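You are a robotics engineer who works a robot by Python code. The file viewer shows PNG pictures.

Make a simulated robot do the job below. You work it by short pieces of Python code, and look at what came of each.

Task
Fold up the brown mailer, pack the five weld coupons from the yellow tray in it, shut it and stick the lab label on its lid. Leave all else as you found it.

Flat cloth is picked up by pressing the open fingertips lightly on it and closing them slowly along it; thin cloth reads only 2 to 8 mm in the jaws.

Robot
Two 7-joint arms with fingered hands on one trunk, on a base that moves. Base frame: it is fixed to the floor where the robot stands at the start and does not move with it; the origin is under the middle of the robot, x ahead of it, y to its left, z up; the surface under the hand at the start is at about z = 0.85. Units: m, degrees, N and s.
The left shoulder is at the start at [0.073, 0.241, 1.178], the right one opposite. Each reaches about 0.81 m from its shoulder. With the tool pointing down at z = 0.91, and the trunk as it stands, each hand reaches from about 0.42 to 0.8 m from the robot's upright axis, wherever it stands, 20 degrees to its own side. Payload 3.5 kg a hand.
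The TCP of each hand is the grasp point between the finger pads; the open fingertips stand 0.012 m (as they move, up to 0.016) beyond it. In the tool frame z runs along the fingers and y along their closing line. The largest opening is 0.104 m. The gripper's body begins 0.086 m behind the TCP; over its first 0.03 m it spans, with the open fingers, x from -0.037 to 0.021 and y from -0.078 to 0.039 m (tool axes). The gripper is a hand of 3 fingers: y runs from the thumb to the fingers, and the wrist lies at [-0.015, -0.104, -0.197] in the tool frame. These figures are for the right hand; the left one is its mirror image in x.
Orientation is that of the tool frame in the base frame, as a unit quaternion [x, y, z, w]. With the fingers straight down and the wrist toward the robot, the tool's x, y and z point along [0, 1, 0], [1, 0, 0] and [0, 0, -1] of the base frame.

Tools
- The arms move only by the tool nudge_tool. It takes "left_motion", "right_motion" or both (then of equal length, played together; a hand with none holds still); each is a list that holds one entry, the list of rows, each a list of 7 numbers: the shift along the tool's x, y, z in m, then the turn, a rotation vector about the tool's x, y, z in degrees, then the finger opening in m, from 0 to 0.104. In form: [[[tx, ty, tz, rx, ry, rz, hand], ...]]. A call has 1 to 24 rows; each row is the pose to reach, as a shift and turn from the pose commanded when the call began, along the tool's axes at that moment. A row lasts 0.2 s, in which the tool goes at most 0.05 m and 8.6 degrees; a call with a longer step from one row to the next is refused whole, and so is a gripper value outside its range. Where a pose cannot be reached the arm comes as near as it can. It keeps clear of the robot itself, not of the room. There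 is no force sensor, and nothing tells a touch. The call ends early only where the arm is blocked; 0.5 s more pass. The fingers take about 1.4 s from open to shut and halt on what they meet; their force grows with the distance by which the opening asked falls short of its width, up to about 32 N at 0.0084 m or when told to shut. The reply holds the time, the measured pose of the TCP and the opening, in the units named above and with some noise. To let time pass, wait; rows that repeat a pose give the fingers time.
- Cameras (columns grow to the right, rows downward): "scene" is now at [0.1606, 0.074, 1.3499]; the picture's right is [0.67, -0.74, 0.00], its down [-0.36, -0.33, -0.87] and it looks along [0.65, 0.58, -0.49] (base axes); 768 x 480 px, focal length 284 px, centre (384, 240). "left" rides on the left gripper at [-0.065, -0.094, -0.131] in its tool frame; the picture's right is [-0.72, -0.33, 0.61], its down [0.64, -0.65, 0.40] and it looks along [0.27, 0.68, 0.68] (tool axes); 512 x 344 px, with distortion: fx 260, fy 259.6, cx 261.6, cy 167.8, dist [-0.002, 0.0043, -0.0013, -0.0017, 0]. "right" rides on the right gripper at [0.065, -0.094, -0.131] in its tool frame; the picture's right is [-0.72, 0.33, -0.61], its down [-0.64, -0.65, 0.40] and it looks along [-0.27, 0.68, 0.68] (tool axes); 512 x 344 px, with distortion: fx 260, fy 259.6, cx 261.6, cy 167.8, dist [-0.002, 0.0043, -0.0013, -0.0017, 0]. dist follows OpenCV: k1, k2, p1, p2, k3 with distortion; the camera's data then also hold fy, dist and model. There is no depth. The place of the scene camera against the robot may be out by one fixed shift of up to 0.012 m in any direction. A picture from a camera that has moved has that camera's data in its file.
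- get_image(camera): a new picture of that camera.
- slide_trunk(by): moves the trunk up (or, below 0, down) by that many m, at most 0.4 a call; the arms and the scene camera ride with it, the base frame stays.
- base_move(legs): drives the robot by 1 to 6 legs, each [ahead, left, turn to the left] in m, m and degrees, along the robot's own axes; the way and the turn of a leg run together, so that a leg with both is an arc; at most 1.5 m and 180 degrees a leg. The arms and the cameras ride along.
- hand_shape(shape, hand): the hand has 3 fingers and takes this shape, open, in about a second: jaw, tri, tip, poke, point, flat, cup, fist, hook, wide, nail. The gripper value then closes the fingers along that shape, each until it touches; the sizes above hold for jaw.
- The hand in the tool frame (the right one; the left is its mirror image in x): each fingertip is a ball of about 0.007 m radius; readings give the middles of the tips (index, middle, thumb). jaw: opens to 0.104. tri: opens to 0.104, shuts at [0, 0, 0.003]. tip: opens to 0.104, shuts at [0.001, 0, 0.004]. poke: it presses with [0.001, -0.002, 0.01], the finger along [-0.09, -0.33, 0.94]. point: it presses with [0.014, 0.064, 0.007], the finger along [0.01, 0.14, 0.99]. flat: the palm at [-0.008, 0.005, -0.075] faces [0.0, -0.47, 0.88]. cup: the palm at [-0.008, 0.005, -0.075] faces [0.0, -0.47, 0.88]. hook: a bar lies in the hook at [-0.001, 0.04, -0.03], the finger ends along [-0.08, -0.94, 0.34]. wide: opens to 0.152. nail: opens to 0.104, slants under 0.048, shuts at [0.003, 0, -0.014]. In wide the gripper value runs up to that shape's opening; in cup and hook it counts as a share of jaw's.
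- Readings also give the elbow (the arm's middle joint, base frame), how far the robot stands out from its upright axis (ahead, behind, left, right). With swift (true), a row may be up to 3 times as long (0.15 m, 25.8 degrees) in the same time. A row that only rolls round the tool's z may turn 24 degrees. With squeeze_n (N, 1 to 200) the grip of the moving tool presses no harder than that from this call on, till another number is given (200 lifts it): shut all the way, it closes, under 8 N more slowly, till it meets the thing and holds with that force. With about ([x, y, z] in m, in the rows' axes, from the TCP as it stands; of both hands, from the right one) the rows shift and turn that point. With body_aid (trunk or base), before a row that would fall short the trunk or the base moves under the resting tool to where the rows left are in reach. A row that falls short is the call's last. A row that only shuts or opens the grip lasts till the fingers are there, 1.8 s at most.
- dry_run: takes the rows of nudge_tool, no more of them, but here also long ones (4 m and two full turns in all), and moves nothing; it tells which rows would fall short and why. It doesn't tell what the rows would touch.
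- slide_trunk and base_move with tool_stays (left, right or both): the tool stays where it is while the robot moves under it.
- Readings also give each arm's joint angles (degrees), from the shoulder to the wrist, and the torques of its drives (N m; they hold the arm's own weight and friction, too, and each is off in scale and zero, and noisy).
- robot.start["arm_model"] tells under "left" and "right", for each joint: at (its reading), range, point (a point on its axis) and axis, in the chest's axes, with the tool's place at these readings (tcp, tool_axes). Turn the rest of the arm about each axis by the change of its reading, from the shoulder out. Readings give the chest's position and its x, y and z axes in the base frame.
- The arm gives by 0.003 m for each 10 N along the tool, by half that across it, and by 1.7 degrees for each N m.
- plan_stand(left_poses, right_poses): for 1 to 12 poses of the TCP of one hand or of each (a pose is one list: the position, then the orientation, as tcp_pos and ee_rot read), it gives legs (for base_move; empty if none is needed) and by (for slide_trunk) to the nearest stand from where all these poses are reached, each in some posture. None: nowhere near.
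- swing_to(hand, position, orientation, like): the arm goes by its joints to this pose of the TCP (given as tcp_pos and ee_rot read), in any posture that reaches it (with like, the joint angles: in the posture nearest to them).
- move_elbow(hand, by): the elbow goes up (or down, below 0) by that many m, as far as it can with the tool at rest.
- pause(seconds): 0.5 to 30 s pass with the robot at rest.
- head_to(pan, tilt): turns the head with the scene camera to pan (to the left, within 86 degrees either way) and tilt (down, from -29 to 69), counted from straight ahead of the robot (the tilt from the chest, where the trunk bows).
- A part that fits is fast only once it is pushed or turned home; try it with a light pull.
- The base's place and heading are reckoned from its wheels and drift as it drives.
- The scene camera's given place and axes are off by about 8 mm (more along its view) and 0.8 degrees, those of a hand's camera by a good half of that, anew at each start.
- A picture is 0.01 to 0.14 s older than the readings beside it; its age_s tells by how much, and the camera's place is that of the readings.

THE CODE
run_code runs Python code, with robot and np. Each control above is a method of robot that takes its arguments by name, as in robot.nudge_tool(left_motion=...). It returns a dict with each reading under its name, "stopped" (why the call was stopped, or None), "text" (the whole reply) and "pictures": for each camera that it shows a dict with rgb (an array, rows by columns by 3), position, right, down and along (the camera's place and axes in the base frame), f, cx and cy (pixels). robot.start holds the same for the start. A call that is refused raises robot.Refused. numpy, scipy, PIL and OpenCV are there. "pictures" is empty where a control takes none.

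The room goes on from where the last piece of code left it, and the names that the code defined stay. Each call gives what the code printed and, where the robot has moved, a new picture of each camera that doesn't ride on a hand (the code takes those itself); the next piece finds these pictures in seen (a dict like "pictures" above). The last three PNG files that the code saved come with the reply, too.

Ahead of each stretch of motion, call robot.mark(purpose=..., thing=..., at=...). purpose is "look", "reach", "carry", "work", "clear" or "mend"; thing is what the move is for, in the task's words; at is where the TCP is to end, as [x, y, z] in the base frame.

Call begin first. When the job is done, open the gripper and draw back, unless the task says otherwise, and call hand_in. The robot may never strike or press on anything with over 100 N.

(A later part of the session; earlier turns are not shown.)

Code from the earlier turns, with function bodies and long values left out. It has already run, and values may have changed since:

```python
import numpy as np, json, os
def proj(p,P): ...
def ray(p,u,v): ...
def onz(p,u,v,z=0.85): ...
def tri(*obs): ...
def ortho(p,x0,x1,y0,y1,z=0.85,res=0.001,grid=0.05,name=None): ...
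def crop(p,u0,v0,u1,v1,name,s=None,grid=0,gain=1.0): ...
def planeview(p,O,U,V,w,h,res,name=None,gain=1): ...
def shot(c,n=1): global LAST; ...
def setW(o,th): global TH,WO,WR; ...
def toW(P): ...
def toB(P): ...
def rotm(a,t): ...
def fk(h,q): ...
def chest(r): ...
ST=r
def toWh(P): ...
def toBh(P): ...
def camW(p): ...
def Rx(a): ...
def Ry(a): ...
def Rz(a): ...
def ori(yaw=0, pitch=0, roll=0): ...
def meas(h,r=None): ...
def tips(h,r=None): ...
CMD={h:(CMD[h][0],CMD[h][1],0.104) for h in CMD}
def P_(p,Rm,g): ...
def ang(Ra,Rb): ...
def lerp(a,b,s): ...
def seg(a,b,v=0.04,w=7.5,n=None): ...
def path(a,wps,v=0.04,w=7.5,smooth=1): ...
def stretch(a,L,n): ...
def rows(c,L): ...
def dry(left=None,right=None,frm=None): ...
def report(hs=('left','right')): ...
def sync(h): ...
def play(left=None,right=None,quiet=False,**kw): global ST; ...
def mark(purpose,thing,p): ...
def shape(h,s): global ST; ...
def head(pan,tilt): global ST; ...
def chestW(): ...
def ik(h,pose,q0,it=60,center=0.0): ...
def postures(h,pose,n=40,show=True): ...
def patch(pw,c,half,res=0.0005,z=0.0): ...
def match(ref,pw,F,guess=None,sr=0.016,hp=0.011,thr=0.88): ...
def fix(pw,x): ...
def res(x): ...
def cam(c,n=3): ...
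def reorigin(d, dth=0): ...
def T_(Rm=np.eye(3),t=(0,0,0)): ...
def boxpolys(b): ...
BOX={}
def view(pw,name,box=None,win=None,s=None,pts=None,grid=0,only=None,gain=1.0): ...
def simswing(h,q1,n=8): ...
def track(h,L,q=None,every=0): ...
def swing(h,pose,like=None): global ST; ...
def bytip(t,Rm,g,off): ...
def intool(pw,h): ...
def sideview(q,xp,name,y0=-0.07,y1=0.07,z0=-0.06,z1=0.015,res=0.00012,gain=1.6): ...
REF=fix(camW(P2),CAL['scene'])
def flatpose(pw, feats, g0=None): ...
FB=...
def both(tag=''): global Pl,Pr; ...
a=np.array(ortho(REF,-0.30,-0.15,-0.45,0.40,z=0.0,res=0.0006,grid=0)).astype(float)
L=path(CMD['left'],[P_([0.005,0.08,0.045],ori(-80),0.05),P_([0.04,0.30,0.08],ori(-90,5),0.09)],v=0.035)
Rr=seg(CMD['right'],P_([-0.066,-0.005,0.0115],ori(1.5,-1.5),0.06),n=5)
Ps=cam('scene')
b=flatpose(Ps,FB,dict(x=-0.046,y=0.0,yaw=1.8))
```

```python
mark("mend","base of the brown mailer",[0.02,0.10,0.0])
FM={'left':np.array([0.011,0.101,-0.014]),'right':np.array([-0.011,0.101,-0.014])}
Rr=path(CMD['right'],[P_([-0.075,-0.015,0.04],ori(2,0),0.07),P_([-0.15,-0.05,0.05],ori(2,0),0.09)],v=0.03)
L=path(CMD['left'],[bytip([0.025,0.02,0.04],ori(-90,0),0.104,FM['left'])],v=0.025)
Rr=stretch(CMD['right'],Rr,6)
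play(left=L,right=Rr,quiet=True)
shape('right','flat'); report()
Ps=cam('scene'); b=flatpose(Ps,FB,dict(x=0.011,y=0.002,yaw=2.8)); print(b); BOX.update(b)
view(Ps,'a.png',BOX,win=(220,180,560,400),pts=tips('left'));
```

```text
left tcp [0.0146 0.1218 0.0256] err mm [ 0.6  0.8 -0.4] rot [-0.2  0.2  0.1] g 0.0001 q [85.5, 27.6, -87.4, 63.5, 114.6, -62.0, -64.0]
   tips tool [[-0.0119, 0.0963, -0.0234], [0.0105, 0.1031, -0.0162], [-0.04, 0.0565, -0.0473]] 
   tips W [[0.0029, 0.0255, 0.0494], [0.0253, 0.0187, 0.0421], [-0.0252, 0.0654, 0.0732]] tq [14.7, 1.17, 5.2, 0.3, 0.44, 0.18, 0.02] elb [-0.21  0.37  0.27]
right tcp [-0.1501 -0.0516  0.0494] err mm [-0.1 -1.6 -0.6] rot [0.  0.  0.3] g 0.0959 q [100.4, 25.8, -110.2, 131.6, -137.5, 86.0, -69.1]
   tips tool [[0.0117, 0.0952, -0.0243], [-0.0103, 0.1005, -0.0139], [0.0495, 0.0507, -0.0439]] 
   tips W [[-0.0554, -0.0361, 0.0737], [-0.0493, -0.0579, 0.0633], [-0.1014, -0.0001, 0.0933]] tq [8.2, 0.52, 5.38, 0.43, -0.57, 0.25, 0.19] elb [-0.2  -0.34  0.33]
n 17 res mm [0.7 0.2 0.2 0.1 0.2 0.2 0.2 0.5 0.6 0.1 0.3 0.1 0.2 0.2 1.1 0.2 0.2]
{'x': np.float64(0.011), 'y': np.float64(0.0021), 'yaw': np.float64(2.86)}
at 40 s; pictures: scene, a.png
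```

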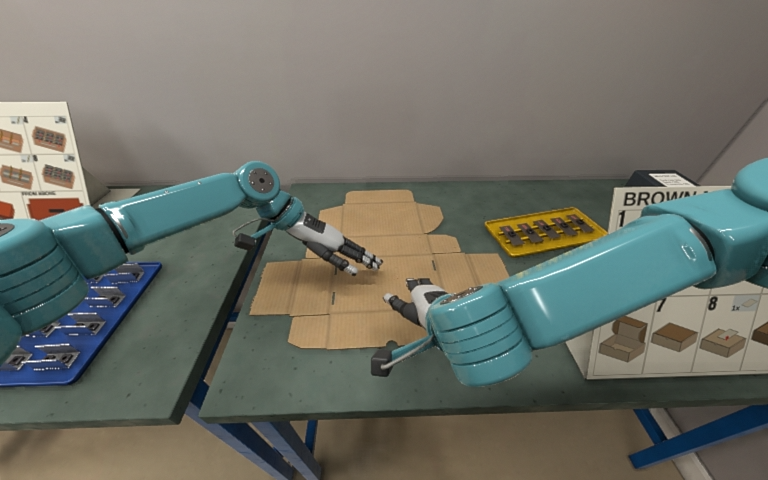

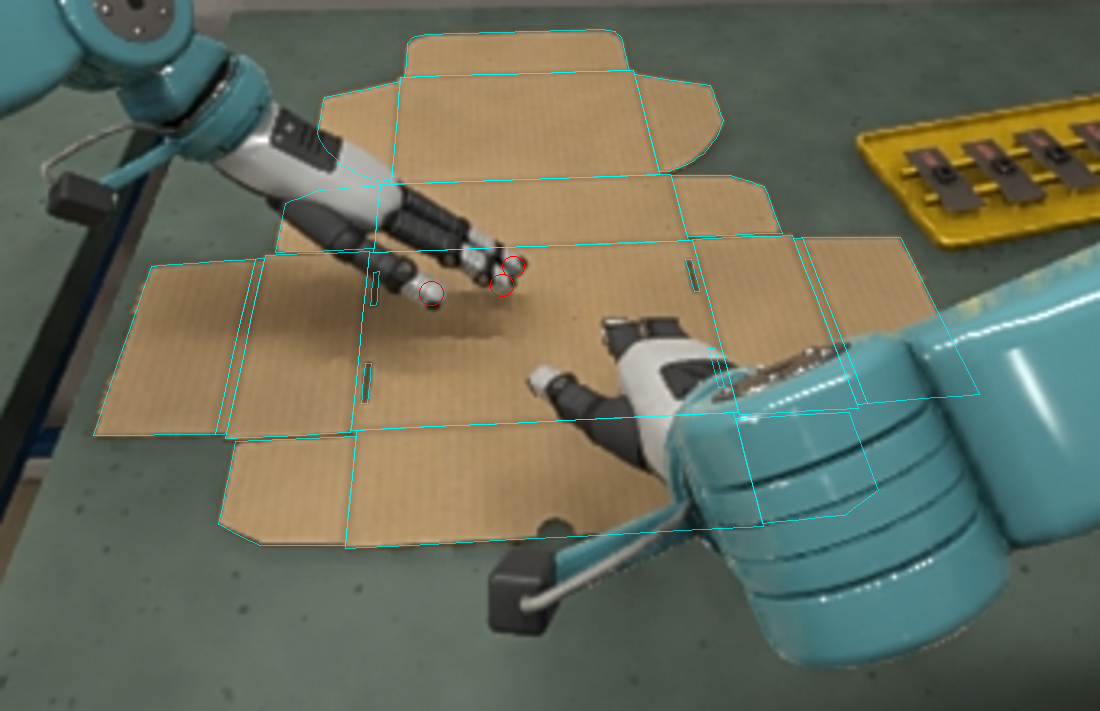

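```python
FM={'left':np.array([0.0105,0.103,-0.016]),'right':np.array([-0.0105,0.103,-0.016])}
mark("carry","brown mailer",[-0.21,0.105,-0.012])
L=seg(CMD['left'],bytip([0.022,0.003,0.016],ori(-90,0),0.104,FM['left']),n=2)
L+=seg(L[-1],bytip([0.022,0.003,0.004],ori(-90,0),0.104,FM['left']),n=3)
L+=seg(L[-1],bytip([-0.04,0.003,0.004],ori(-90,0),0.104,FM['left']),n=6)
Rr=seg(CMD['right'],bytip([-0.112,-0.035,0.045],ori(10,0),0.104,FM['right']),n=9)
play(left=L,right=Rr)
Ps=cam('scene'); view(Ps,'a.png',BOX,win=(220,180,560,400));
b=flatpose(Ps,FB,dict(x=-0.046,y=0.002,yaw=2.8)); print(b); BOX.update(b)
```

```text
left tcp [-0.0499  0.1061 -0.011 ] err mm [0.6 0.1 1. ] rot [-0.2  0.   0.2] g 0.0001 q [83.1, 34.8, -93.6, 83.4, 108.6, -49.9, -53.2]
   tips tool [[-0.0119, 0.0963, -0.0234], [0.0115, 0.1059, -0.0203], [-0.04, 0.0565, -0.0473]] 
   tips W [[-0.0615, 0.0098, 0.0128], [-0.038, 0.0003, 0.0097], [-0.0897, 0.0496, 0.0366]] tq [12.35, 0.72, 5.58, 0.75, 0.3, 0.03, -0.04] elb [-0.22  0.4   0.26]
right tcp [-0.2147 -0.0434  0.0279] err mm [ 0.6 -0.8 -1.1] rot [0.  0.2 0.3] g 0.0 q [96.3, 22.8, -115.1, 141.1, -146.0, 90.5, -64.7]
   tips tool [[0.0121, 0.097, -0.025], [-0.0108, 0.1056, -0.0194], [0.0403, 0.0571, -0.0476]] 
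   tips W [[-0.1213, -0.0142, 0.0526], [-0.1088, -0.0352, 0.047], [-0.1655, 0.0064, 0.0754]] tq [7.32, 0.47, 4.49, 1.53, -0.5, 0.25, 0.03] elb [-0.2  -0.32  0.3 ]
n 1 res mm [0.]
{'x': np.float64(-0.0509), 'y': np.float64(0.001), 'yaw': np.float64(2.8)}
at 43 s; pictures: scene, a.png
```

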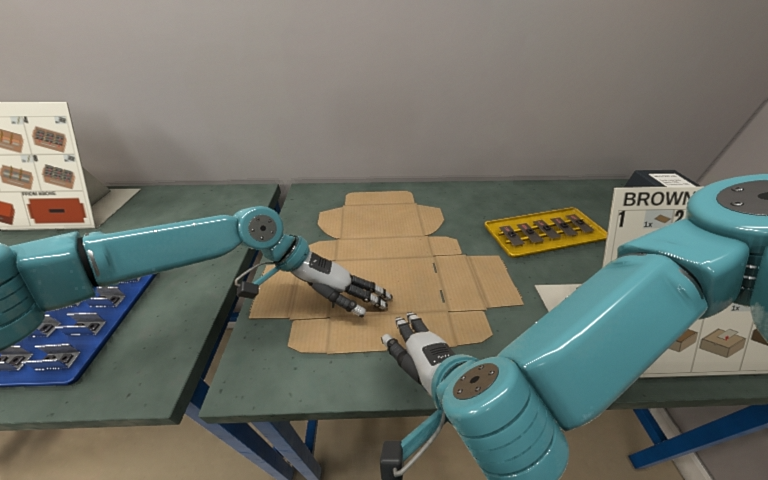

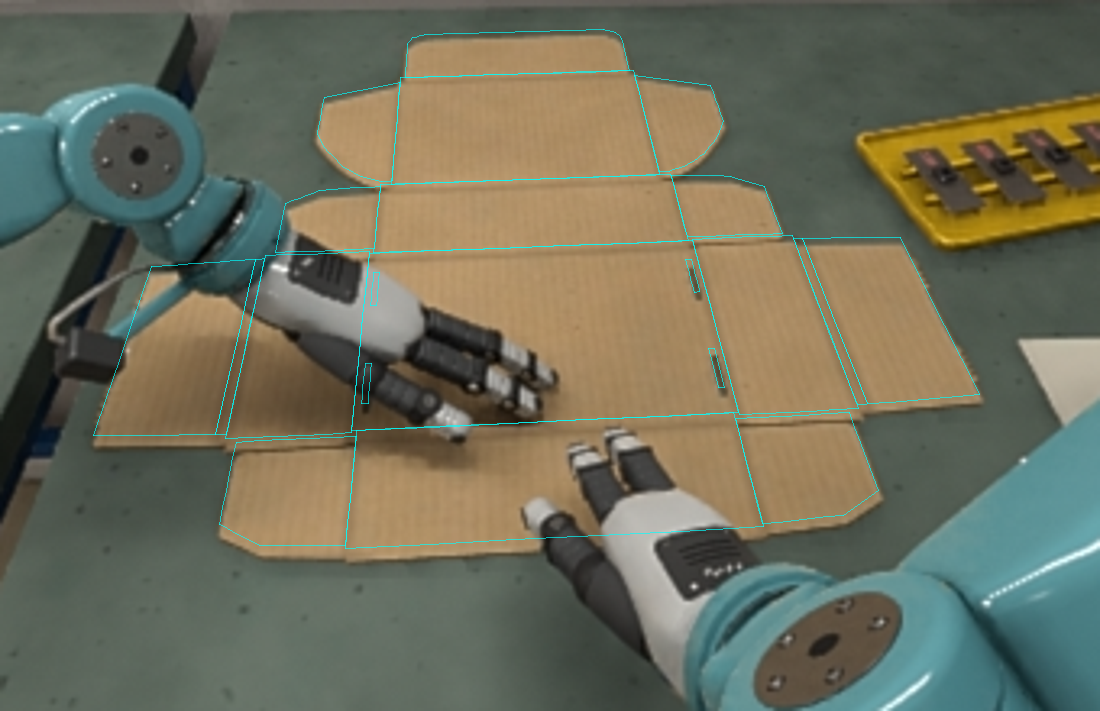

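```python
FM={'left':np.array([0.0108,0.1056,-0.0194]),'right':np.array([-0.0108,0.1056,-0.0194])}
mark("mend","brown mailer",[-0.04,0.105,-0.018])
o=ori(-90,0,-6)
print(o@np.array([-0.0119,0.0963,-0.0234])-o@FM['left'])
L=path(CMD['left'],[bytip([-0.025,0.002,0.018],ori(-90,0,-2),0.104,FM['left']),bytip([0.02,0.0,0.018],o,0.104,FM['left'])],v=0.02,smooth=0)
L+=seg(L[-1],bytip([0.02,0.0,0.001],o,0.104,FM['left']),n=4)
play(left=L)
L=seg(L[-1],bytip([-0.025,0.0,0.001],o,0.104,FM['left']),n=6)
play(left=L)
Ps=cam('scene'); view(Ps,'a.png',BOX,win=(220,180,560,400));
```

```text
[-0.02215753  0.0093      0.00635088]
left tcp [ 0.0082  0.1064 -0.016 ] err mm [1.  0.8 1.2] rot [-1.1 -0.2  0.1] g 0.0001 q [81.1, 20.4, -86.7, 51.1, 117.4, -65.2, -69.0]
   tips tool [[-0.0119, 0.0963, -0.0234], [0.0104, 0.1077, -0.0231], [-0.04, 0.0565, -0.0473]] 
   tips W [[-0.0011, 0.0106, 0.0102], [0.021, -0.0009, 0.0079], [-0.0267, 0.0508, 0.0361]] tq [12.51, 0.45, 3.06, 0.99, -0.05, 0.01, 0.03] elb [-0.2   0.33  0.24]
left tcp [-0.0348  0.1047 -0.0128] err mm [ 3.  -0.9  4.4] rot [-1.4 -0.5  0.7] g 0.0001 q [81.6, 29.8, -90.5, 71.6, 115.2, -57.1, -58.9]
   tips tool [[-0.0119, 0.0963, -0.0234], [0.0101, 0.106, -0.0206], [-0.04, 0.0565, -0.0473]] 
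   tips W [[-0.0433, 0.0089, 0.014], [-0.0215, -0.0006, 0.0094], [-0.0694, 0.0491, 0.0395]] tq [9.75, 1.07, 2.29, 1.23, -0.38, -0.95, -0.07] elb [-0.22  0.38  0.25]
at 47 s; pictures: scene, a.png
```

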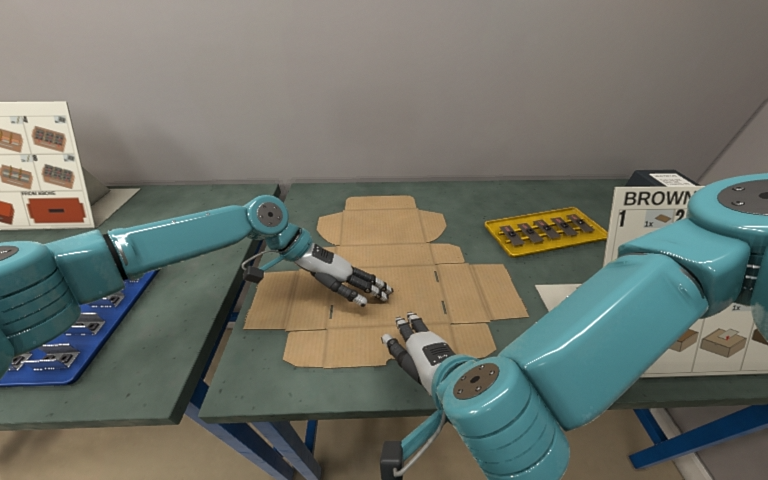

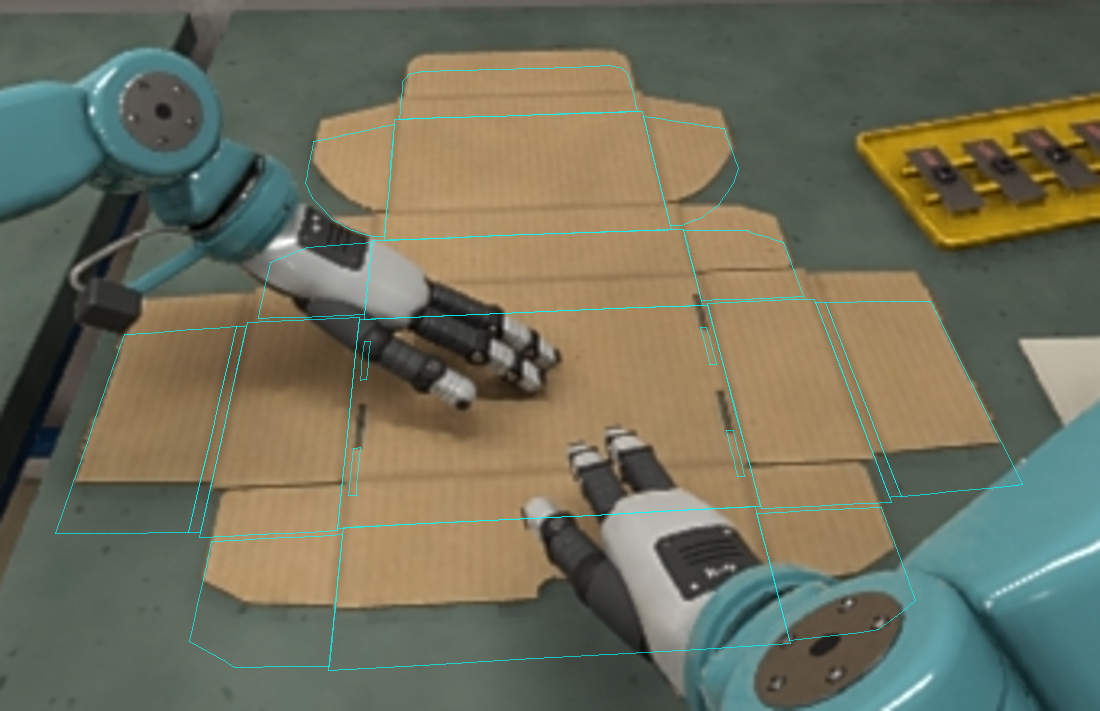

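```python
b=flatpose(Ps,FB,dict(x=-0.022,y=0.002,yaw=2.8)); print(b); BOX.update(b)
mark("carry","brown mailer",[-0.07,0.105,-0.018])
L=seg(CMD['left'],bytip([-0.055,0.0,0.001],o,0.104,FM['left']),n=4)
Rr=seg(CMD['right'],bytip([-0.125,-0.035,0.045],ori(10,0),0.104,FM['right']),n=4)
play(left=L,right=Rr)
Ps=cam('scene'); b=flatpose(Ps,FB,dict(x=BOX['x']-0.025,y=0.002,yaw=2.8)); print(b); BOX.update(b)
view(Ps,'a.png',BOX,win=(220,180,560,400));
```

```text
n 22 res mm [0.4 0.2 0.4 2.8 0.1 8.8 0.6 0.6 0.2 0.9 0.3 0.3 0.3 0.2 0.2 0.3 0.2 0.3
 0.3 1.4 0.2 9.3]
{'x': np.float64(-0.0218), 'y': np.float64(0.0016), 'yaw': np.float64(2.4)}
left tcp [-0.0651  0.1036 -0.0125] err mm [ 2.7 -2.   4.7] rot [-1.4 -0.5  0.7] g 0.0001 q [82.4, 34.4, -93.5, 81.9, 113.4, -52.6, -53.7]
   tips tool [[-0.0119, 0.0963, -0.0234], [0.0112, 0.1062, -0.0201], [-0.04, 0.0565, -0.0473]] 
   tips W [[-0.0735, 0.0078, 0.0143], [-0.0507, -0.002, 0.0091], [-0.0997, 0.048, 0.0398]] tq [9.38, 0.94, 2.27, 1.44, -0.22, -1.02, -0.11] elb [-0.23  0.4   0.26]
right tcp [-0.2267 -0.0446  0.026 ] err mm [ 4.1 -1.9  0.4] rot [0.  0.2 0.3] g 0.0 q [95.3, 21.5, -115.6, 142.8, -147.0, 93.0, -62.6]
   tips tool [[0.0121, 0.097, -0.025], [-0.0108, 0.1056, -0.0194], [0.0403, 0.0571, -0.0476]] 
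   tips W [[-0.1334, -0.0154, 0.0507], [-0.1208, -0.0364, 0.0451], [-0.1776, 0.0053, 0.0735]] tq [7.55, -0.43, 4.34, 1.8, -0.48, 0.29, 0.13] elb [-0.2  -0.31  0.3 ]
n 19 res mm [0.2 0.5 0.4 0.1 0.2 0.1 0.2 0.5 0.1 0.3 0.2 0.2 0.2 0.6 0.4 0.4 0.3 1.4
 0.1]
{'x': np.float64(-0.0391), 'y': np.float64(0.002), 'yaw': np.float64(2.14)}
at 48 s; pictures: scene, a.png
```

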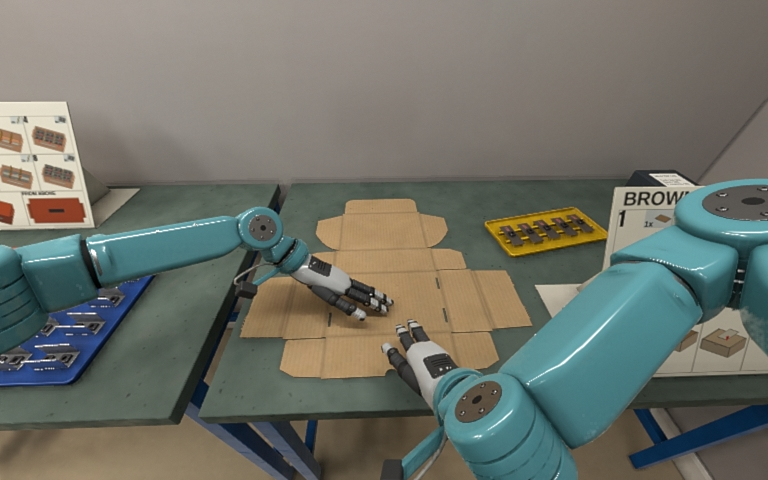

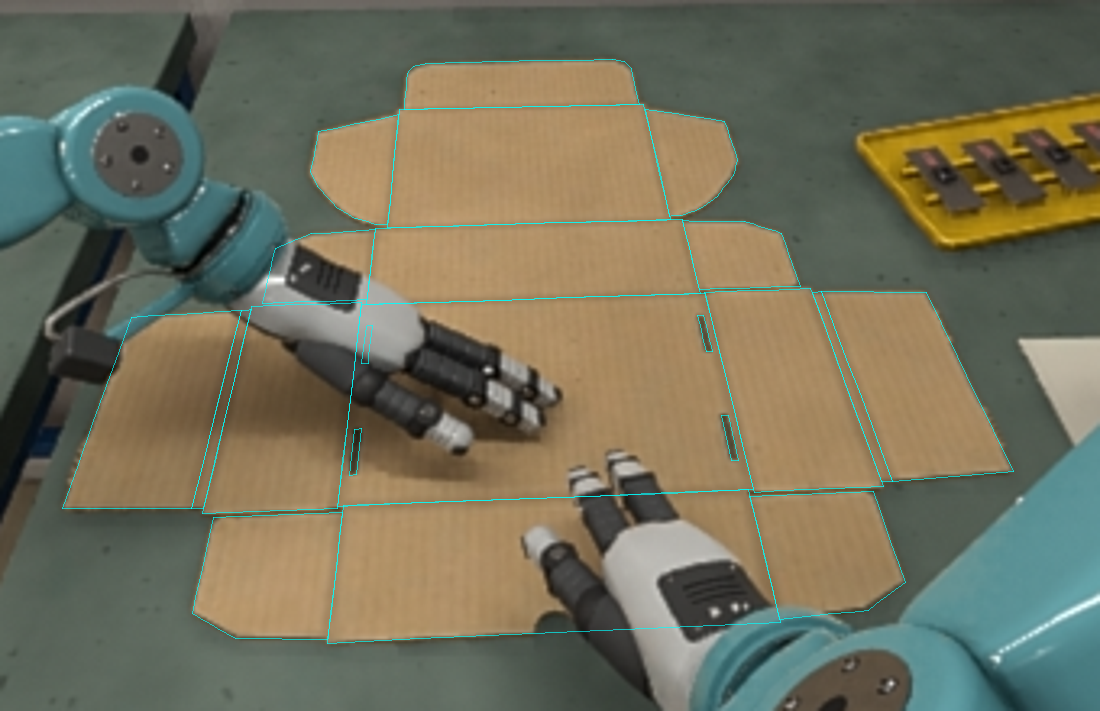

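```python
mark("reach","far edges of the brown mailer's side panels",[0.03,0.32,0.0])
oL=ori(-75,-15,-3); oR=ori(0,-15,0)
L=path(CMD['left'],[bytip([-0.045,0.03,0.03],ori(-88,-3,-5),0.104,FM['left']),bytip([0.04,0.232,0.03],oL,0.104,FM['left'])],v=0.04)
Rr=path(CMD['right'],[bytip([0.056,-0.222,0.035],oR,0.104,FM['right'])],v=0.04)
n=max(len(L),len(Rr)); L=stretch(CMD['left'],L,n); Rr=stretch(CMD['right'],Rr,n)
L+=seg(L[-1],bytip([0.04,0.232,0.005],oL,0.104,FM['left']),n=3); Rr+=seg(Rr[-1],bytip([0.056,-0.222,0.005],oR,0.104,FM['right']),n=3)
L+=seg(L[-1],bytip([0.008,0.232,0.005],oL,0.104,FM['left']),n=5); Rr+=seg(Rr[-1],bytip([0.0195,-0.222,0.005],oR,0.104,FM['right']),n=5)
track('left',L); track('right',Rr,every=3); dry(L,Rr)
play(left=L,right=Rr)
Ps=cam('scene'); view(Ps,'a.png',BOX,win=(220,180,560,400));
```

```text
left end [ 91  52 -97  76 109 -65 -56] worst 0.0002 margin 44.6 elb [-0.27  0.48  0.3 ] wr [-0.02  0.39  0.23]
   0 [  98   28 -116  142 -145   88  -67] 0.0 elb [-0.21 -0.34  0.31] wr [-0.3  -0.09  0.23]
   3 [ 105   42 -116  132 -133   70  -84] 0.0 elb [-0.25 -0.41  0.34] wr [-0.22 -0.15  0.24]
   6 [ 109   48 -117  115 -116   61 -106] 0.0 elb [-0.27 -0.43  0.35] wr [-0.13 -0.21  0.26]
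   9 [ 107   47 -118  107 -113   58 -112] 0.0002 elb [-0.26 -0.43  0.35] wr [-0.1  -0.23  0.24]
   12 [ 106   48 -119  110 -116   57 -109] 0.0001 elb [-0.27 -0.43  0.34] wr [-0.12 -0.23  0.23]
   15 [ 106   51 -119  115 -119   59 -105] 0.0001 elb [-0.28 -0.44  0.34] wr [-0.14 -0.23  0.23]
right end [ 106   51 -119  115 -119   59 -105] worst 0.0002 margin 2.2 elb [-0.28 -0.44  0.34] wr [-0.14 -0.23  0.23]
every row is in reach
left fingertips at the last pose, as now bent (base frame): [[0.255, 0.855, 0.863], [0.279, 0.861, 0.855], [0.215, 0.866, 0.897]]
right fingertips at the last pose, as now bent (base frame): [[0.437, 0.459, 0.863], [0.452, 0.44, 0.855], [0.396, 0.474, 0.894]]
left tcp [-0.0281  0.3315  0.0153] err mm [ 1.6 -1.2  1.2] rot [-0.2 -0.  -0.2] g 0.0001 q [90.9, 51.9, -97.1, 75.5, 109.6, -65.3, -57.1]
   tips tool [[-0.0119, 0.0963, -0.0234], [0.0108, 0.1079, -0.0219], [-0.04, 0.0565, -0.0473]] 
   tips W [[-0.0145, 0.2326, 0.0139], [0.01, 0.2279, 0.0083], [-0.0481, 0.2572, 0.0486]] tq [11.14, 1.81, 4.79, -0.28, 0.17, -0.2, -0.04] elb [-0.27  0.48  0.3 ]
right tcp [-0.0835 -0.2121  0.0137] err mm [ 4.  -0.9  0.1] rot [ 0.1 -0.2 -0.2] g 0.0 q [106.0, 50.2, -119.0, 114.1, -118.5, 58.7, -105.6]
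   tips tool [[0.0121, 0.097, -0.025], [-0.0102, 0.1072, -0.0201], [0.0403, 0.0571, -0.0476]] 
   tips W [[0.0167, -0.2003, 0.0132], [0.0252, -0.2226, 0.0058], [-0.0161, -0.172, 0.0452]] tq [8.55, -0.31, 5.14, 0.38, -0.03, -0.2, 0.03] elb [-0.27 -0.44  0.34]
at 52 s; pictures: scene, a.png
```

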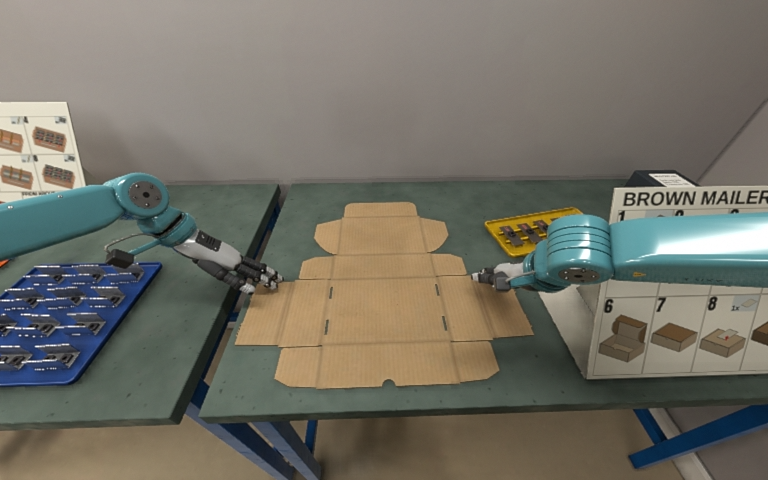

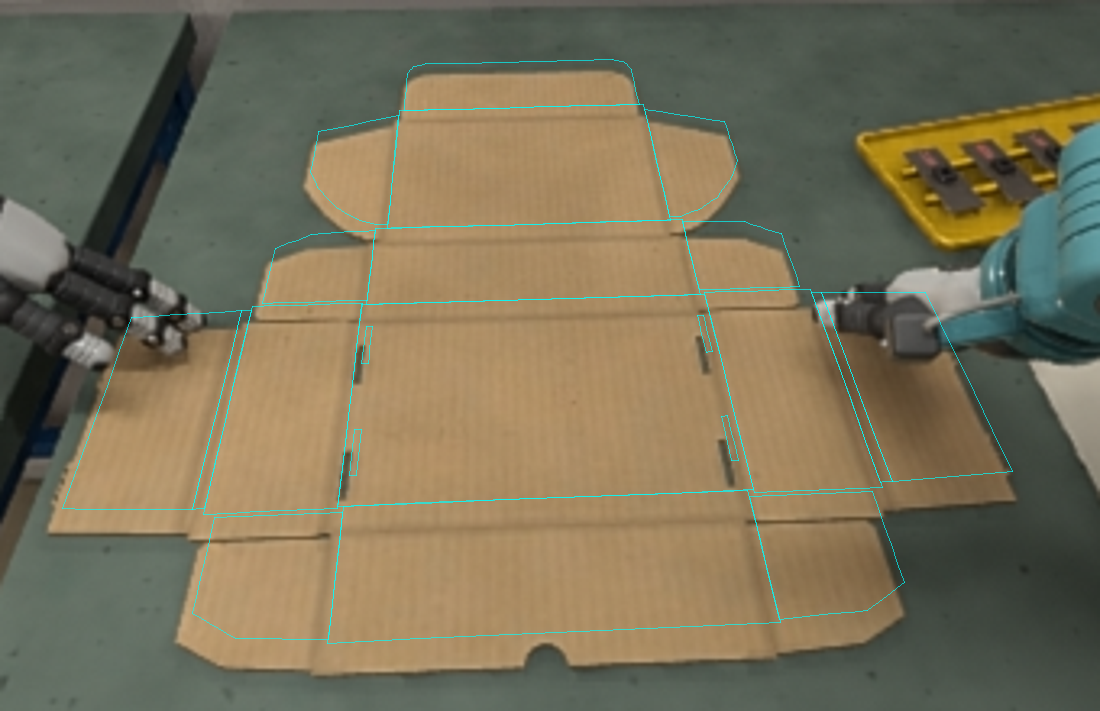

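```python
b=flatpose(Ps,FB,dict(x=-0.056,y=0.005,yaw=2.0)); print(b); BOX.update(b)
def drive(legs,**kw):
    global ST
    old={h:meas(h) for h in CMD}
    ST=robot.base_move(legs=legs,**kw)
    for h in CMD:
        p,Rm,g=meas(h); p0,R0_,_=old[h]; c=CMD[h]
        CMD[h]=(p+Rm@R0_.T@(c[0]-p0),Rm@R0_.T@c[1],c[2])
    extra=[l for l in ST['text'].split('\n') if l.split(':')[0] not in ST]
    print('stopped',ST['stopped'],extra,ST['robot x, y, heading'],'robot W',np.round(toW([*ST['robot x, y, heading'][:2],0]),3))
mark("carry","brown mailer",[-0.165,0.33,0.015])
drive([[-0.138,0,0]]); report()
Ps=cam('scene'); 
b=flatpose(Ps,FB,dict(x=BOX['x']-0.138,y=BOX['y'],yaw=2.0)); print(b); BOX.update(b)
view(Ps,'a.png',BOX,win=(200,160,580,420));
ortho(Ps,-0.36,0.05,-0.45,0.40,z=0.0,res=0.0007,name='b.png',grid=0.05)
```

```text
n 24 res mm [0.4 0.2 0.6 0.3 0.3 0.1 0.3 0.2 0.2 0.1 0.4 0.2 0.2 0.1 0.8 0.2 0.4 0.3
 0.1 0.2 0.7 0.1 0.4 0.2]
{'x': np.float64(-0.0554), 'y': np.float64(0.0056), 'yaw': np.float64(1.62)}
stopped None [] [-0.306, 0.4134, 19.8] robot W [-0.696  0.016  0.   ]
left tcp [-0.1675  0.3328  0.0137] err mm [ 1.6 -1.2  1.2] rot [-0.2 -0.  -0.2] g 0.0001 q [90.9, 51.9, -97.0, 75.5, 109.7, -65.4, -57.4]
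   tips tool [[-0.0119, 0.0963, -0.0234], [0.0102, 0.1062, -0.0191], [-0.04, 0.0565, -0.0473]] 
   tips W [[-0.1541, 0.2339, 0.0125], [-0.1309, 0.2311, 0.0047], [-0.1877, 0.2586, 0.0472]] tq [11.54, 1.77, 5.02, -0.05, 0.13, 0.18, -0.01] elb [-0.41  0.47  0.3 ]
right tcp [-0.2215 -0.2121  0.0141] err mm [ 4.  -0.9  0.1] rot [ 0.1 -0.2 -0.2] g 0.0 q [106.1, 50.2, -119.0, 114.3, -118.7, 58.8, -105.5]
   tips tool [[0.0121, 0.097, -0.025], [-0.0103, 0.1054, -0.0193], [0.0403, 0.0571, -0.0476]] 
   tips W [[-0.1213, -0.2005, 0.0137], [-0.1147, -0.2229, 0.006], [-0.154, -0.1721, 0.0456]] tq [7.74, -0.75, 5.51, -0.54, -0.23, -0.52, -0.02] elb [-0.41 -0.44  0.34]
n 25 res mm [0.1 0.6 0.3 0.1 0.4 0.3 0.2 0.6 0.4 0.6 0.2 0.8 0.2 0.4 0.7 0.4 0.6 3.6
 0.5 0.3 0.1 0.1 0.3 0.2 0.1]
{'x': np.float64(-0.201), 'y': np.float64(0.0052), 'yaw': np.float64(1.69)}
at 54 s; pictures: scene, a.png, b.png
```

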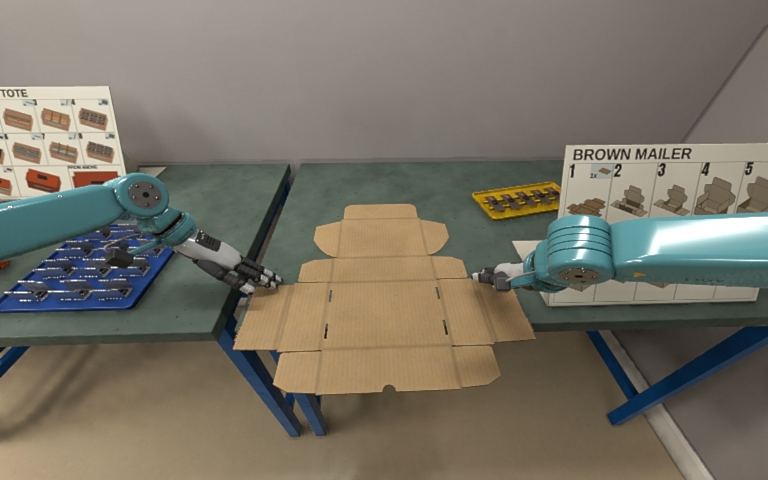

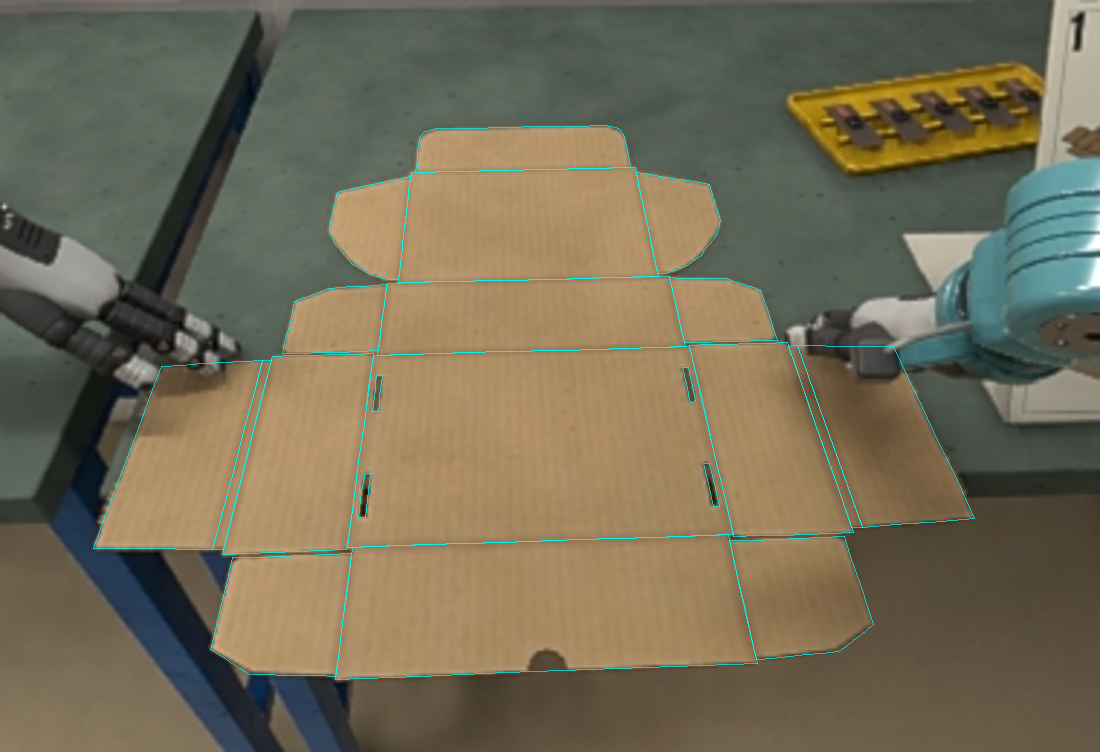

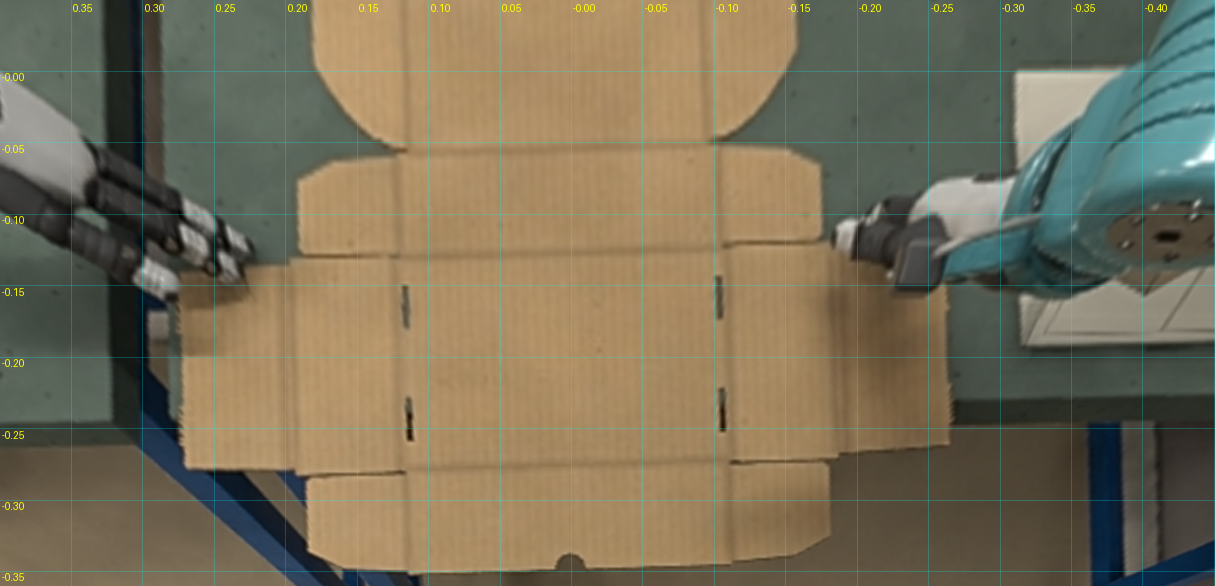

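```python
reorigin([BOX['x'],BOX['y']],BOX['yaw']); BOX={}
FT=np.array([[1,0,0],[0,0.882,0.471],[0,-0.471,0.882]]).T
def fo(f,n):
    f=np.array(f,float); f/=np.linalg.norm(f); n=np.array(n,float); n-=f*(n@f); n/=np.linalg.norm(n)
    return np.array([np.cross(f,n),f,n]).T@FT.T
def fy(yaw,ramp,spin=0):
    # flat hand: fingers head to yaw, sloping down by ramp; spin about the fingers, 0 = palm down
    f=Rz(yaw)@Ry(ramp)@[1,0,0]; n=rotm(f,np.radians(spin))@(Rz(yaw)@Ry(ramp)@[0,0,-1]); return fo(f,n)
_chestW=chestW
SIM=None
def chestW():
    cp,cR=_chestW()
    if SIM is None: return cp,cR
    o=toW([*ST['robot x, y, heading'][:2],0]); o[2]=0; M=Rz(SIM[2])
    return M@(cp-o)+o+[SIM[0],SIM[1],0],M@cR
def hinge(pose,axis_pt,axis,a):
    M=rotm(axis,np.radians(a)); ap=np.array(axis_pt,float); return (M@(pose[0]-ap)+ap,M@pose[1],pose[2])
print(np.round(fy(-90,30,-90),2), np.round(fy(-90,30,-180),2))
for SIM in([0,0,0],[0,0,-18]):
    print('SIM',SIM)
    a=bytip([0.15,0.23,0.04],fy(-80,35,-90),0.104,FM['left'])
    b=bytip([0.16,0.21,0.02],fy(-80,33,-178),0.104,FM['left'])
    c=bytip([0.165,0.085,0.02],fy(-80,30,-178),0.104,FM['left'])
    q=track('left',seg(CMD['left'],a)); q=track('left',seg(a,b),q); q=track('left',seg(b,c),q)
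    d=bytip([0.085,0.085,0.10],fy(-95,10,-90),0.104,FM['left'])
    e=bytip([0.04,0.085,0.095],fy(-95,10,-60),0.104,FM['left'])
    q=track('left',seg(c,d),q);q=track('left',seg(d,e),q)
    postures('left',c);
    a=bytip([-0.06,-0.02,0.0],fy(45,38,0),0.104,FM['right'])
    q=track('right',seg(CMD['right'],a))
SIM=None
```

```text
[[ 0.    0.47 -0.88]
 [ 0.5  -0.76 -0.41]
 [-0.87 -0.44 -0.24]] [[-1.    0.   -0.  ]
 [-0.   -0.53 -0.85]
 [-0.   -0.85  0.53]]
SIM [0, 0, 0]
left end [  81   31  -65   23  123 -107   -5] worst 0.0446 margin 7.9 elb [-0.14  0.39  0.26] wr [0.13 0.45 0.21]
left end [ 64  23  -5  23  98 -96  78] worst 0.0628 margin 3.1 elb [-0.16  0.37  0.2 ] wr [0.1  0.46 0.13]
left end [ 63  11  -6  25  97 -86  78] worst 0.0073 margin 12.5 elb [-0.15  0.31  0.18] wr [0.12 0.34 0.1 ]
left end [  78   12  -26    6   98 -115  -19] worst 0.0439 margin 0.0 elb [-0.12  0.3   0.25] wr [0.14 0.35 0.16]
left end [ 111  -23  -57    2  100 -115 -106] worst 0.549 margin 0.0 elb [-0.16  0.11  0.4 ] wr [0.1  0.01 0.45]
   [ 64  15 -26  25 117 -82  77] [-0.15  0.32  0.18]
   [ 67   2  46  25  45 -97  75] [-0.14  0.28  0.19]
   [ 68  20 -55  25 146 -77  73] [-0.15  0.33  0.2 ]
   [  74   -2   85   25    5 -100   67] [-0.13  0.27  0.21]
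   [ 81  -1 117  25 -28 -99  60] [-0.13  0.27  0.22]
   [  81   21 -119   25 -152  -76   60] [-0.13  0.33  0.23]
   [  63   12  -10   25  -78   85 -102] [-0.15  0.31  0.18]
   [  64    5   23   25 -112   93 -102] [-0.15  0.29  0.18]
   [  66   18  -43   25  -46   78 -105] [-0.15  0.33  0.19]
   [  73   22  -77   25  -13   75 -112] [-0.14  0.34  0.21]
   [  83    0  127   25  142   98 -122] [-0.12  0.28  0.23]
   [  84   19 -133   25   41   78 -123] [-0.13  0.33  0.23]
right end [ 102   40 -122  134 -136   52 -116] worst 0.0 margin 10.3 elb [-0.19 -0.4   0.33] wr [-0.18 -0.15  0.21]
SIM [0, 0, -18]
left end [  81   56  -97   26  154 -105  -16] worst 0.0 margin 9.7 elb [-0.09  0.38  0.27] wr [0.17 0.46 0.19]
left end [  97   29  -38    2  105 -115   24] worst 0.4067 margin 0.0 elb [-0.04  0.26  0.34] wr [0.23 0.31 0.32]
left end [ 170  -23  -58    2   87 -112 -172] worst 0.803 margin 0.0 elb [-0.32  0.07  0.59] wr [-0.27 -0.05  0.83]
left end [ 170  -23  -41    2   89 -114 -172] worst 0.9692 margin 0.0 elb [-0.33  0.07  0.59] wr [-0.27 -0.05  0.84]
left end [ 170  -23  -27    2   98 -115 -172] worst 1.0739 margin 0.0 elb [-0.33  0.08  0.59] wr [-0.27 -0.05  0.84]
   [  48    7   54   63   58 -112   90] [-0.13  0.21  0.11]
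   [ 33  40  -6  63 123 -74  90] [-0.16  0.36  0.13]
   [  73   61  -98   63 -164  -61   54] [-0.11  0.41  0.25]
   [  42   13   41   63 -106  104  -86] [-0.14  0.24  0.1 ]
   [ 33  30  10  63 -74  83 -86] [-0.16  0.32  0.11]
   [  38   51  -30   63  -33   64 -100] [-0.15  0.39  0.17]
   [  52   59  -61   63   -9   60 -113] [-0.13  0.41  0.21]
   [  76   61 -103   63   20   61 -128] [-0.11  0.4   0.26]
   [  93   11  135   63  129  115 -143] [-0.04  0.2   0.28]
   [  90   57 -129   63   37   65 -136] [-0.09  0.39  0.28]
right end [ 101   18 -117  117 -121   45 -132] worst 0.0001 margin 27.5 elb [-0.25 -0.39  0.33] wr [-0.18 -0.15  0.21]
at 54 s; pictures: none, as the robot has not moved
```

```python
def ride(c,sim):
    o=toW([*ST['robot x, y, heading'][:2],0]); o[2]=0; M=Rz(sim[2]); return (M@(c[0]-o)+o+[sim[0],sim[1],0],M@c[1],c[2])
for SIM in([0.05,0.0,-15],[0.04,0.04,-20],[0.07,0.0,-10]):
    print('SIM',SIM)
    a=bytip([0.13,0.22,0.05],fy(-75,38,-90),0.104,FM['left'])
    b=bytip([0.165,0.205,0.03],fy(-78,33,-178),0.104,FM['left'])
    c=bytip([0.17,0.085,0.02],fy(-82,30,-178),0.104,FM['left'])
    q=track('left',[CMD['left']]); q=track('left',seg(CMD['left'],a),q); q=track('left',seg(a,b),q); q=track('left',seg(b,c),q)
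    d=bytip([0.085,0.085,0.10],fy(-92,10,-95),0.104,FM['left'])
    e=bytip([0.04,0.085,0.095],fy(-95,10,-70),0.104,FM['left'])
    q=track('left',seg(c,d),q);q=track('left',seg(d,e),q)
    a=bytip([-0.06,-0.02,0.0],fy(45,38,0),0.104,FM['right'])
    q=track('right',[CMD['right']]); q=track('right',seg(CMD['right'],a),q)
SIM=None
```

```text
SIM [0.05, 0.0, -15]
left end [  90   88 -101  105  105  -59  -50] worst 0.0 margin 39.5 elb [-0.18  0.51  0.32] wr [0.06 0.38 0.23]
left end [  89   77 -101   75  151  -80    1] worst 0.0 margin 13.3 elb [-0.13  0.48  0.31] wr [0.13 0.44 0.21]
left end [ 32  69 -38  69 164 -68  72] worst 0.0002 margin 0.0 elb [-0.15  0.47  0.22] wr [0.11 0.46 0.13]
left end [ 39  56 -42  73 156 -59  75] worst 0.0 margin 2.4 elb [-0.12  0.43  0.18] wr [0.13 0.34 0.1 ]
left end [ 40  53 -32  71 141 -97   3] worst 0.0 margin 7.7 elb [-0.12  0.42  0.18] wr [0.15 0.35 0.14]
left end [ 32  58 -28  85 134 -92 -17] worst 0.0 margin 18.7 elb [-0.14  0.44  0.18] wr [0.12 0.34 0.16]
right end [ 104   32 -116  111 -117   59 -106] worst 0.0 margin 31.2 elb [-0.23 -0.44  0.34] wr [-0.08 -0.23  0.23]
right end [ 101   23 -119  130 -133   52 -119] worst 0.0 margin 14.0 elb [-0.2  -0.4   0.33] wr [-0.18 -0.15  0.21]
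SIM [0.04, 0.04, -20]
left end [  91   92 -102  109  102  -56  -44] worst 0.0 margin 35.2 elb [-0.16  0.53  0.32] wr [0.06 0.38 0.23]
left end [  89   83 -102   81  151  -74    3] worst 0.0 margin 12.9 elb [-0.12  0.51  0.31] wr [0.13 0.44 0.21]
left end [ 16  70 -23  76 164 -62  72] worst 0.0016 margin 0.0 elb [-0.15  0.5   0.22] wr [0.11 0.46 0.13]
left end [ 31  57 -32  77 153 -54  78] worst 0.0 margin 4.1 elb [-0.12  0.45  0.17] wr [0.13 0.34 0.1 ]
left end [ 32  53 -22  76 138 -94   6] worst 0.0 margin 11.5 elb [-0.11  0.44  0.16] wr [0.15 0.35 0.14]
left end [ 24  57 -17  89 131 -89 -13] worst 0.0 margin 21.8 elb [-0.13  0.46  0.17] wr [0.12 0.34 0.16]
right end [ 104   29 -115  103 -112   55 -117] worst 0.0 margin 31.6 elb [-0.27 -0.41  0.34] wr [-0.08 -0.23  0.23]
right end [ 102   25 -119  125 -126   46 -132] worst 0.0 margin 18.8 elb [-0.25 -0.39  0.33] wr [-0.18 -0.15  0.21]
SIM [0.07, 0.0, -10]
left end [  91   82 -101  106  103  -59  -48] worst 0.0 margin 38.0 elb [-0.17  0.52  0.31] wr [0.06 0.38 0.23]
left end [  89   72 -101   77  149  -78    3] worst 0.0 margin 14.5 elb [-0.13  0.49  0.3 ] wr [0.13 0.44 0.21]
left end [ 42  66 -49  72 164 -65  72] worst 0.0002 margin 0.0 elb [-0.15  0.49  0.22] wr [0.11 0.46 0.13]
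left end [ 47  54 -53  74 158 -56  74] worst 0.0 margin 1.8 elb [-0.12  0.44  0.19] wr [0.13 0.34 0.1 ]
left end [ 47  51 -42  72 143 -94   2] worst 0.0 margin 5.8 elb [-0.11  0.43  0.18] wr [0.15 0.35 0.14]
left end [ 41  56 -39  86 135 -89 -17] worst 0.0 margin 21.3 elb [-0.14  0.45  0.19] wr [0.12 0.34 0.16]
right end [ 105   42 -118  122 -122   62 -100] worst 0.0 margin 22.5 elb [-0.2  -0.46  0.34] wr [-0.08 -0.23  0.23]
right end [ 100   28 -121  138 -140   57 -111] worst 0.0 margin 5.7 elb [-0.16 -0.4   0.32] wr [-0.18 -0.15  0.21]
at 54 s; pictures: none, as the robot has not moved
```

```python
mark("reach","back wall of the brown mailer",[0.14,0.30,0.06])
c=CMD['left']; up=(c[0]+[0.006,0,0.02],c[1],c[2])
L=path(c,[up,bytip([0.10,0.22,0.055],fy(-68,40,-60),0.104,FM['left'])],v=0.03)
c=CMD['right']; up=(c[0]+[0.006,0,0.025],c[1],c[2])
Rr=path(c,[up,bytip([-0.058,-0.02,0.035],fy(45,38,0),0.104,FM['right'])],v=0.035)
n=max(len(L),len(Rr)); L=stretch(CMD['left'],L,n); Rr=stretch(CMD['right'],Rr,n)
dry(L,Rr)
play(left=L,right=Rr,quiet=True)
drive([[0.04,0.005,-15]],tool_stays='both')
head(15,48)
sync('left');sync('right'); report()
Ps=cam('scene'); b=flatpose(Ps,FB,{'x':0}); print(b); BOX.update(b)
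view(Ps,'a.png',BOX,win=(180,100,600,400));
```

```text
every row is in reach
left fingertips at the last pose, as now bent (base frame): [[0.168, 0.805, 0.929], [0.174, 0.816, 0.908], [0.146, 0.811, 0.978]]
right fingertips at the last pose, as now bent (base frame): [[0.095, 0.539, 0.892], [0.119, 0.537, 0.885], [0.056, 0.517, 0.92]]
stopped None [] [-0.2669, 0.4297, 5.0] robot W [-0.452  0.026  0.   ]
left tcp [0.0141 0.2683 0.0929] err mm [0. 0. 0.] rot [0. 0. 0.] g 0.0001 q [86.8, 85.4, -93.1, 92.9, 132.3, -70.3, -7.1]
   tips tool [[-0.0119, 0.0963, -0.0234], [0.0112, 0.1062, -0.0194], [-0.04, 0.0565, -0.0473]] 
   tips W [[0.0924, 0.2081, 0.0792], [0.1026, 0.2165, 0.0574], [0.0742, 0.2219, 0.1284]] tq [6.7, 2.79, 5.53, -0.01, 0.54, 0.02, -0.07] elb [-0.18  0.5   0.32]
right tcp [-0.1375 -0.089   0.0341] err mm [0. 0. 0.] rot [0. 0. 0.] g 0.0 q [104.1, 24.0, -114.6, 129.3, -124.5, 51.8, -123.8]
   tips tool [[0.0121, 0.097, -0.025], [-0.0114, 0.107, -0.02], [0.0403, 0.0571, -0.0476]] 
   tips W [[-0.075, -0.0102, 0.0424], [-0.0521, -0.0206, 0.0358], [-0.1202, -0.0151, 0.0713]] tq [8.35, 0.14, 5.3, 0.32, -0.2, -0.48, 0.07] elb [-0.21 -0.41  0.35]
n 22 res mm [ 0.2  0.3  0.2  0.5  0.3  0.3  0.4  0.2  0.3  0.3  0.7  0.5  1.1  0.3
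  0.1  0.2  0.2 12.6  0.1  0.7  0.2  0.2]
{'x': np.float64(-0.0014), 'y': np.float64(-0.0031), 'yaw': np.float64(-0.39)}
at 61 s; pictures: scene, a.png
```

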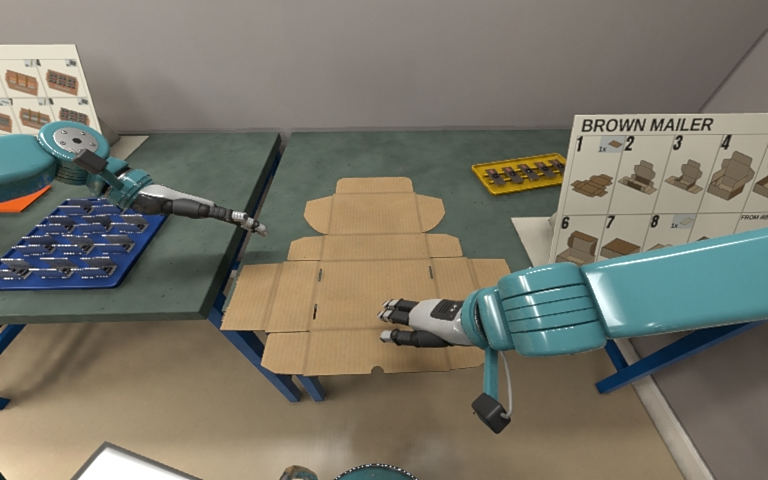

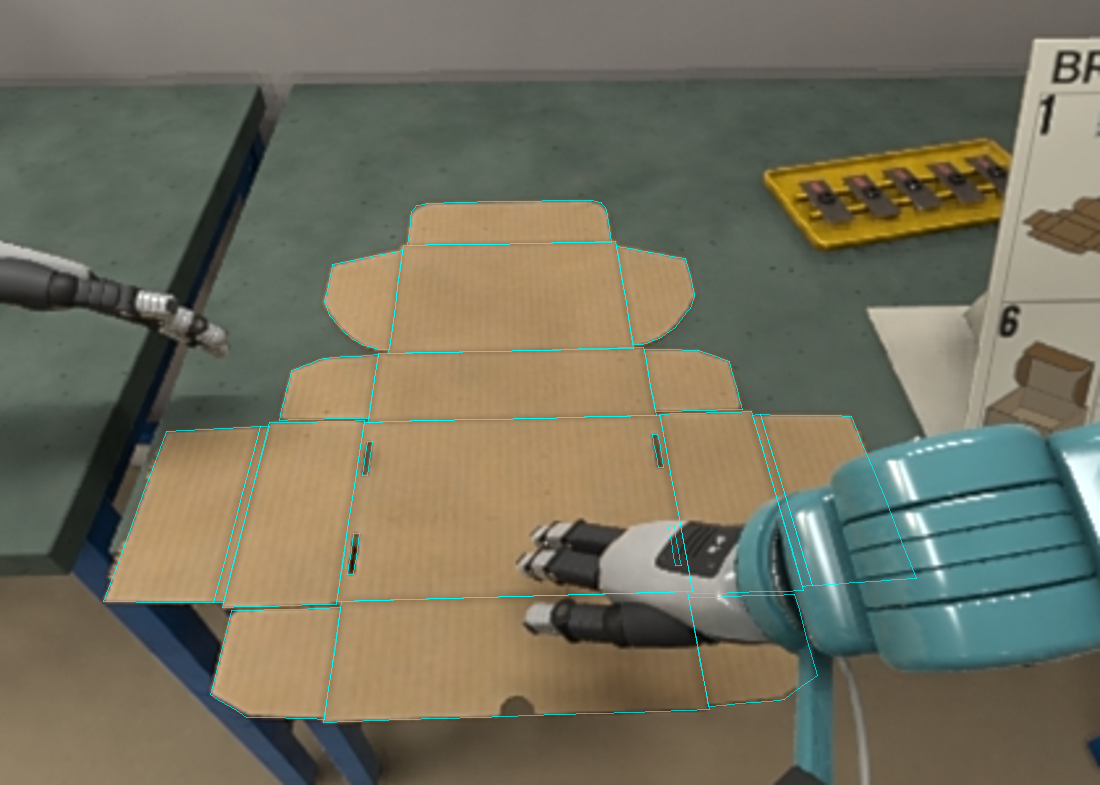

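```python
mark("work","back wall of the brown mailer",[-0.145,-0.09,-0.002])
b=bytip([0.165,0.208,0.03],fy(-78,33,-178),0.104,FM['left'])
L=seg(CMD['left'],b,v=0.04,w=8.2)
oR=fy(45,38,0)
Rr=seg(CMD['right'],bytip([-0.064,-0.02,0.014],oR,0.104,FM['right']),n=5)
Rr+=seg(Rr[-1],bytip([-0.063,-0.02,-0.001],oR,0.104,FM['right']),n=len(L)-5)
r=dry(L,Rr)
if 'every row' in r['text']:
    play(left=L,right=Rr)
    Ps=cam('scene'); view(Ps,'a.png',BOX,win=(180,60,600,400));
    Pl=cam('left'); view(Pl,'b.png',None,pts=tips('left'))
```

```text
every row is in reach
left fingertips at the last pose, as now bent (base frame): [[0.249, 0.851, 0.887], [0.235, 0.831, 0.88], [0.251, 0.899, 0.911]]
right fingertips at the last pose, as now bent (base frame): [[0.086, 0.537, 0.856], [0.11, 0.536, 0.849], [0.046, 0.515, 0.884]]
left tcp [0.1662 0.2437 0.1308] err mm [-0.1  0.8 -1.3] rot [0.  0.2 0.2] g 0.0001 q [33.3, 65.7, -36.2, 64.8, 160.5, -70.0, 73.4]
   tips tool [[-0.0119, 0.0963, -0.0234], [0.0112, 0.1062, -0.0194], [-0.04, 0.0565, -0.0473]] 
   tips W [[0.1852, 0.2211, 0.0355], [0.1643, 0.2085, 0.0281], [0.2045, 0.2657, 0.0595]] tq [8.26, 11.1, 5.13, 1.65, 0.72, -0.16, -0.15] elb [-0.16  0.46  0.22]
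right tcp [-0.1464 -0.0867 -0.0009] err mm [0.1 1.6 1.1] rot [ 0.5 -1.   0.3] g 0.0 q [97.8, 23.8, -117.3, 128.3, -133.9, 51.6, -121.5]
   tips tool [[0.0121, 0.097, -0.025], [-0.01, 0.1067, -0.0193], [0.0403, 0.0571, -0.0476]] 
   tips W [[-0.0849, -0.0073, 0.0089], [-0.0631, -0.0167, 0.0019], [-0.1304, -0.0129, 0.0371]] tq [7.35, 0.24, 3.15, 1.22, 0.1, -0.01, 0.08] elb [-0.21 -0.41  0.32]
at 65 s; pictures: scene, a.png, b.png
```

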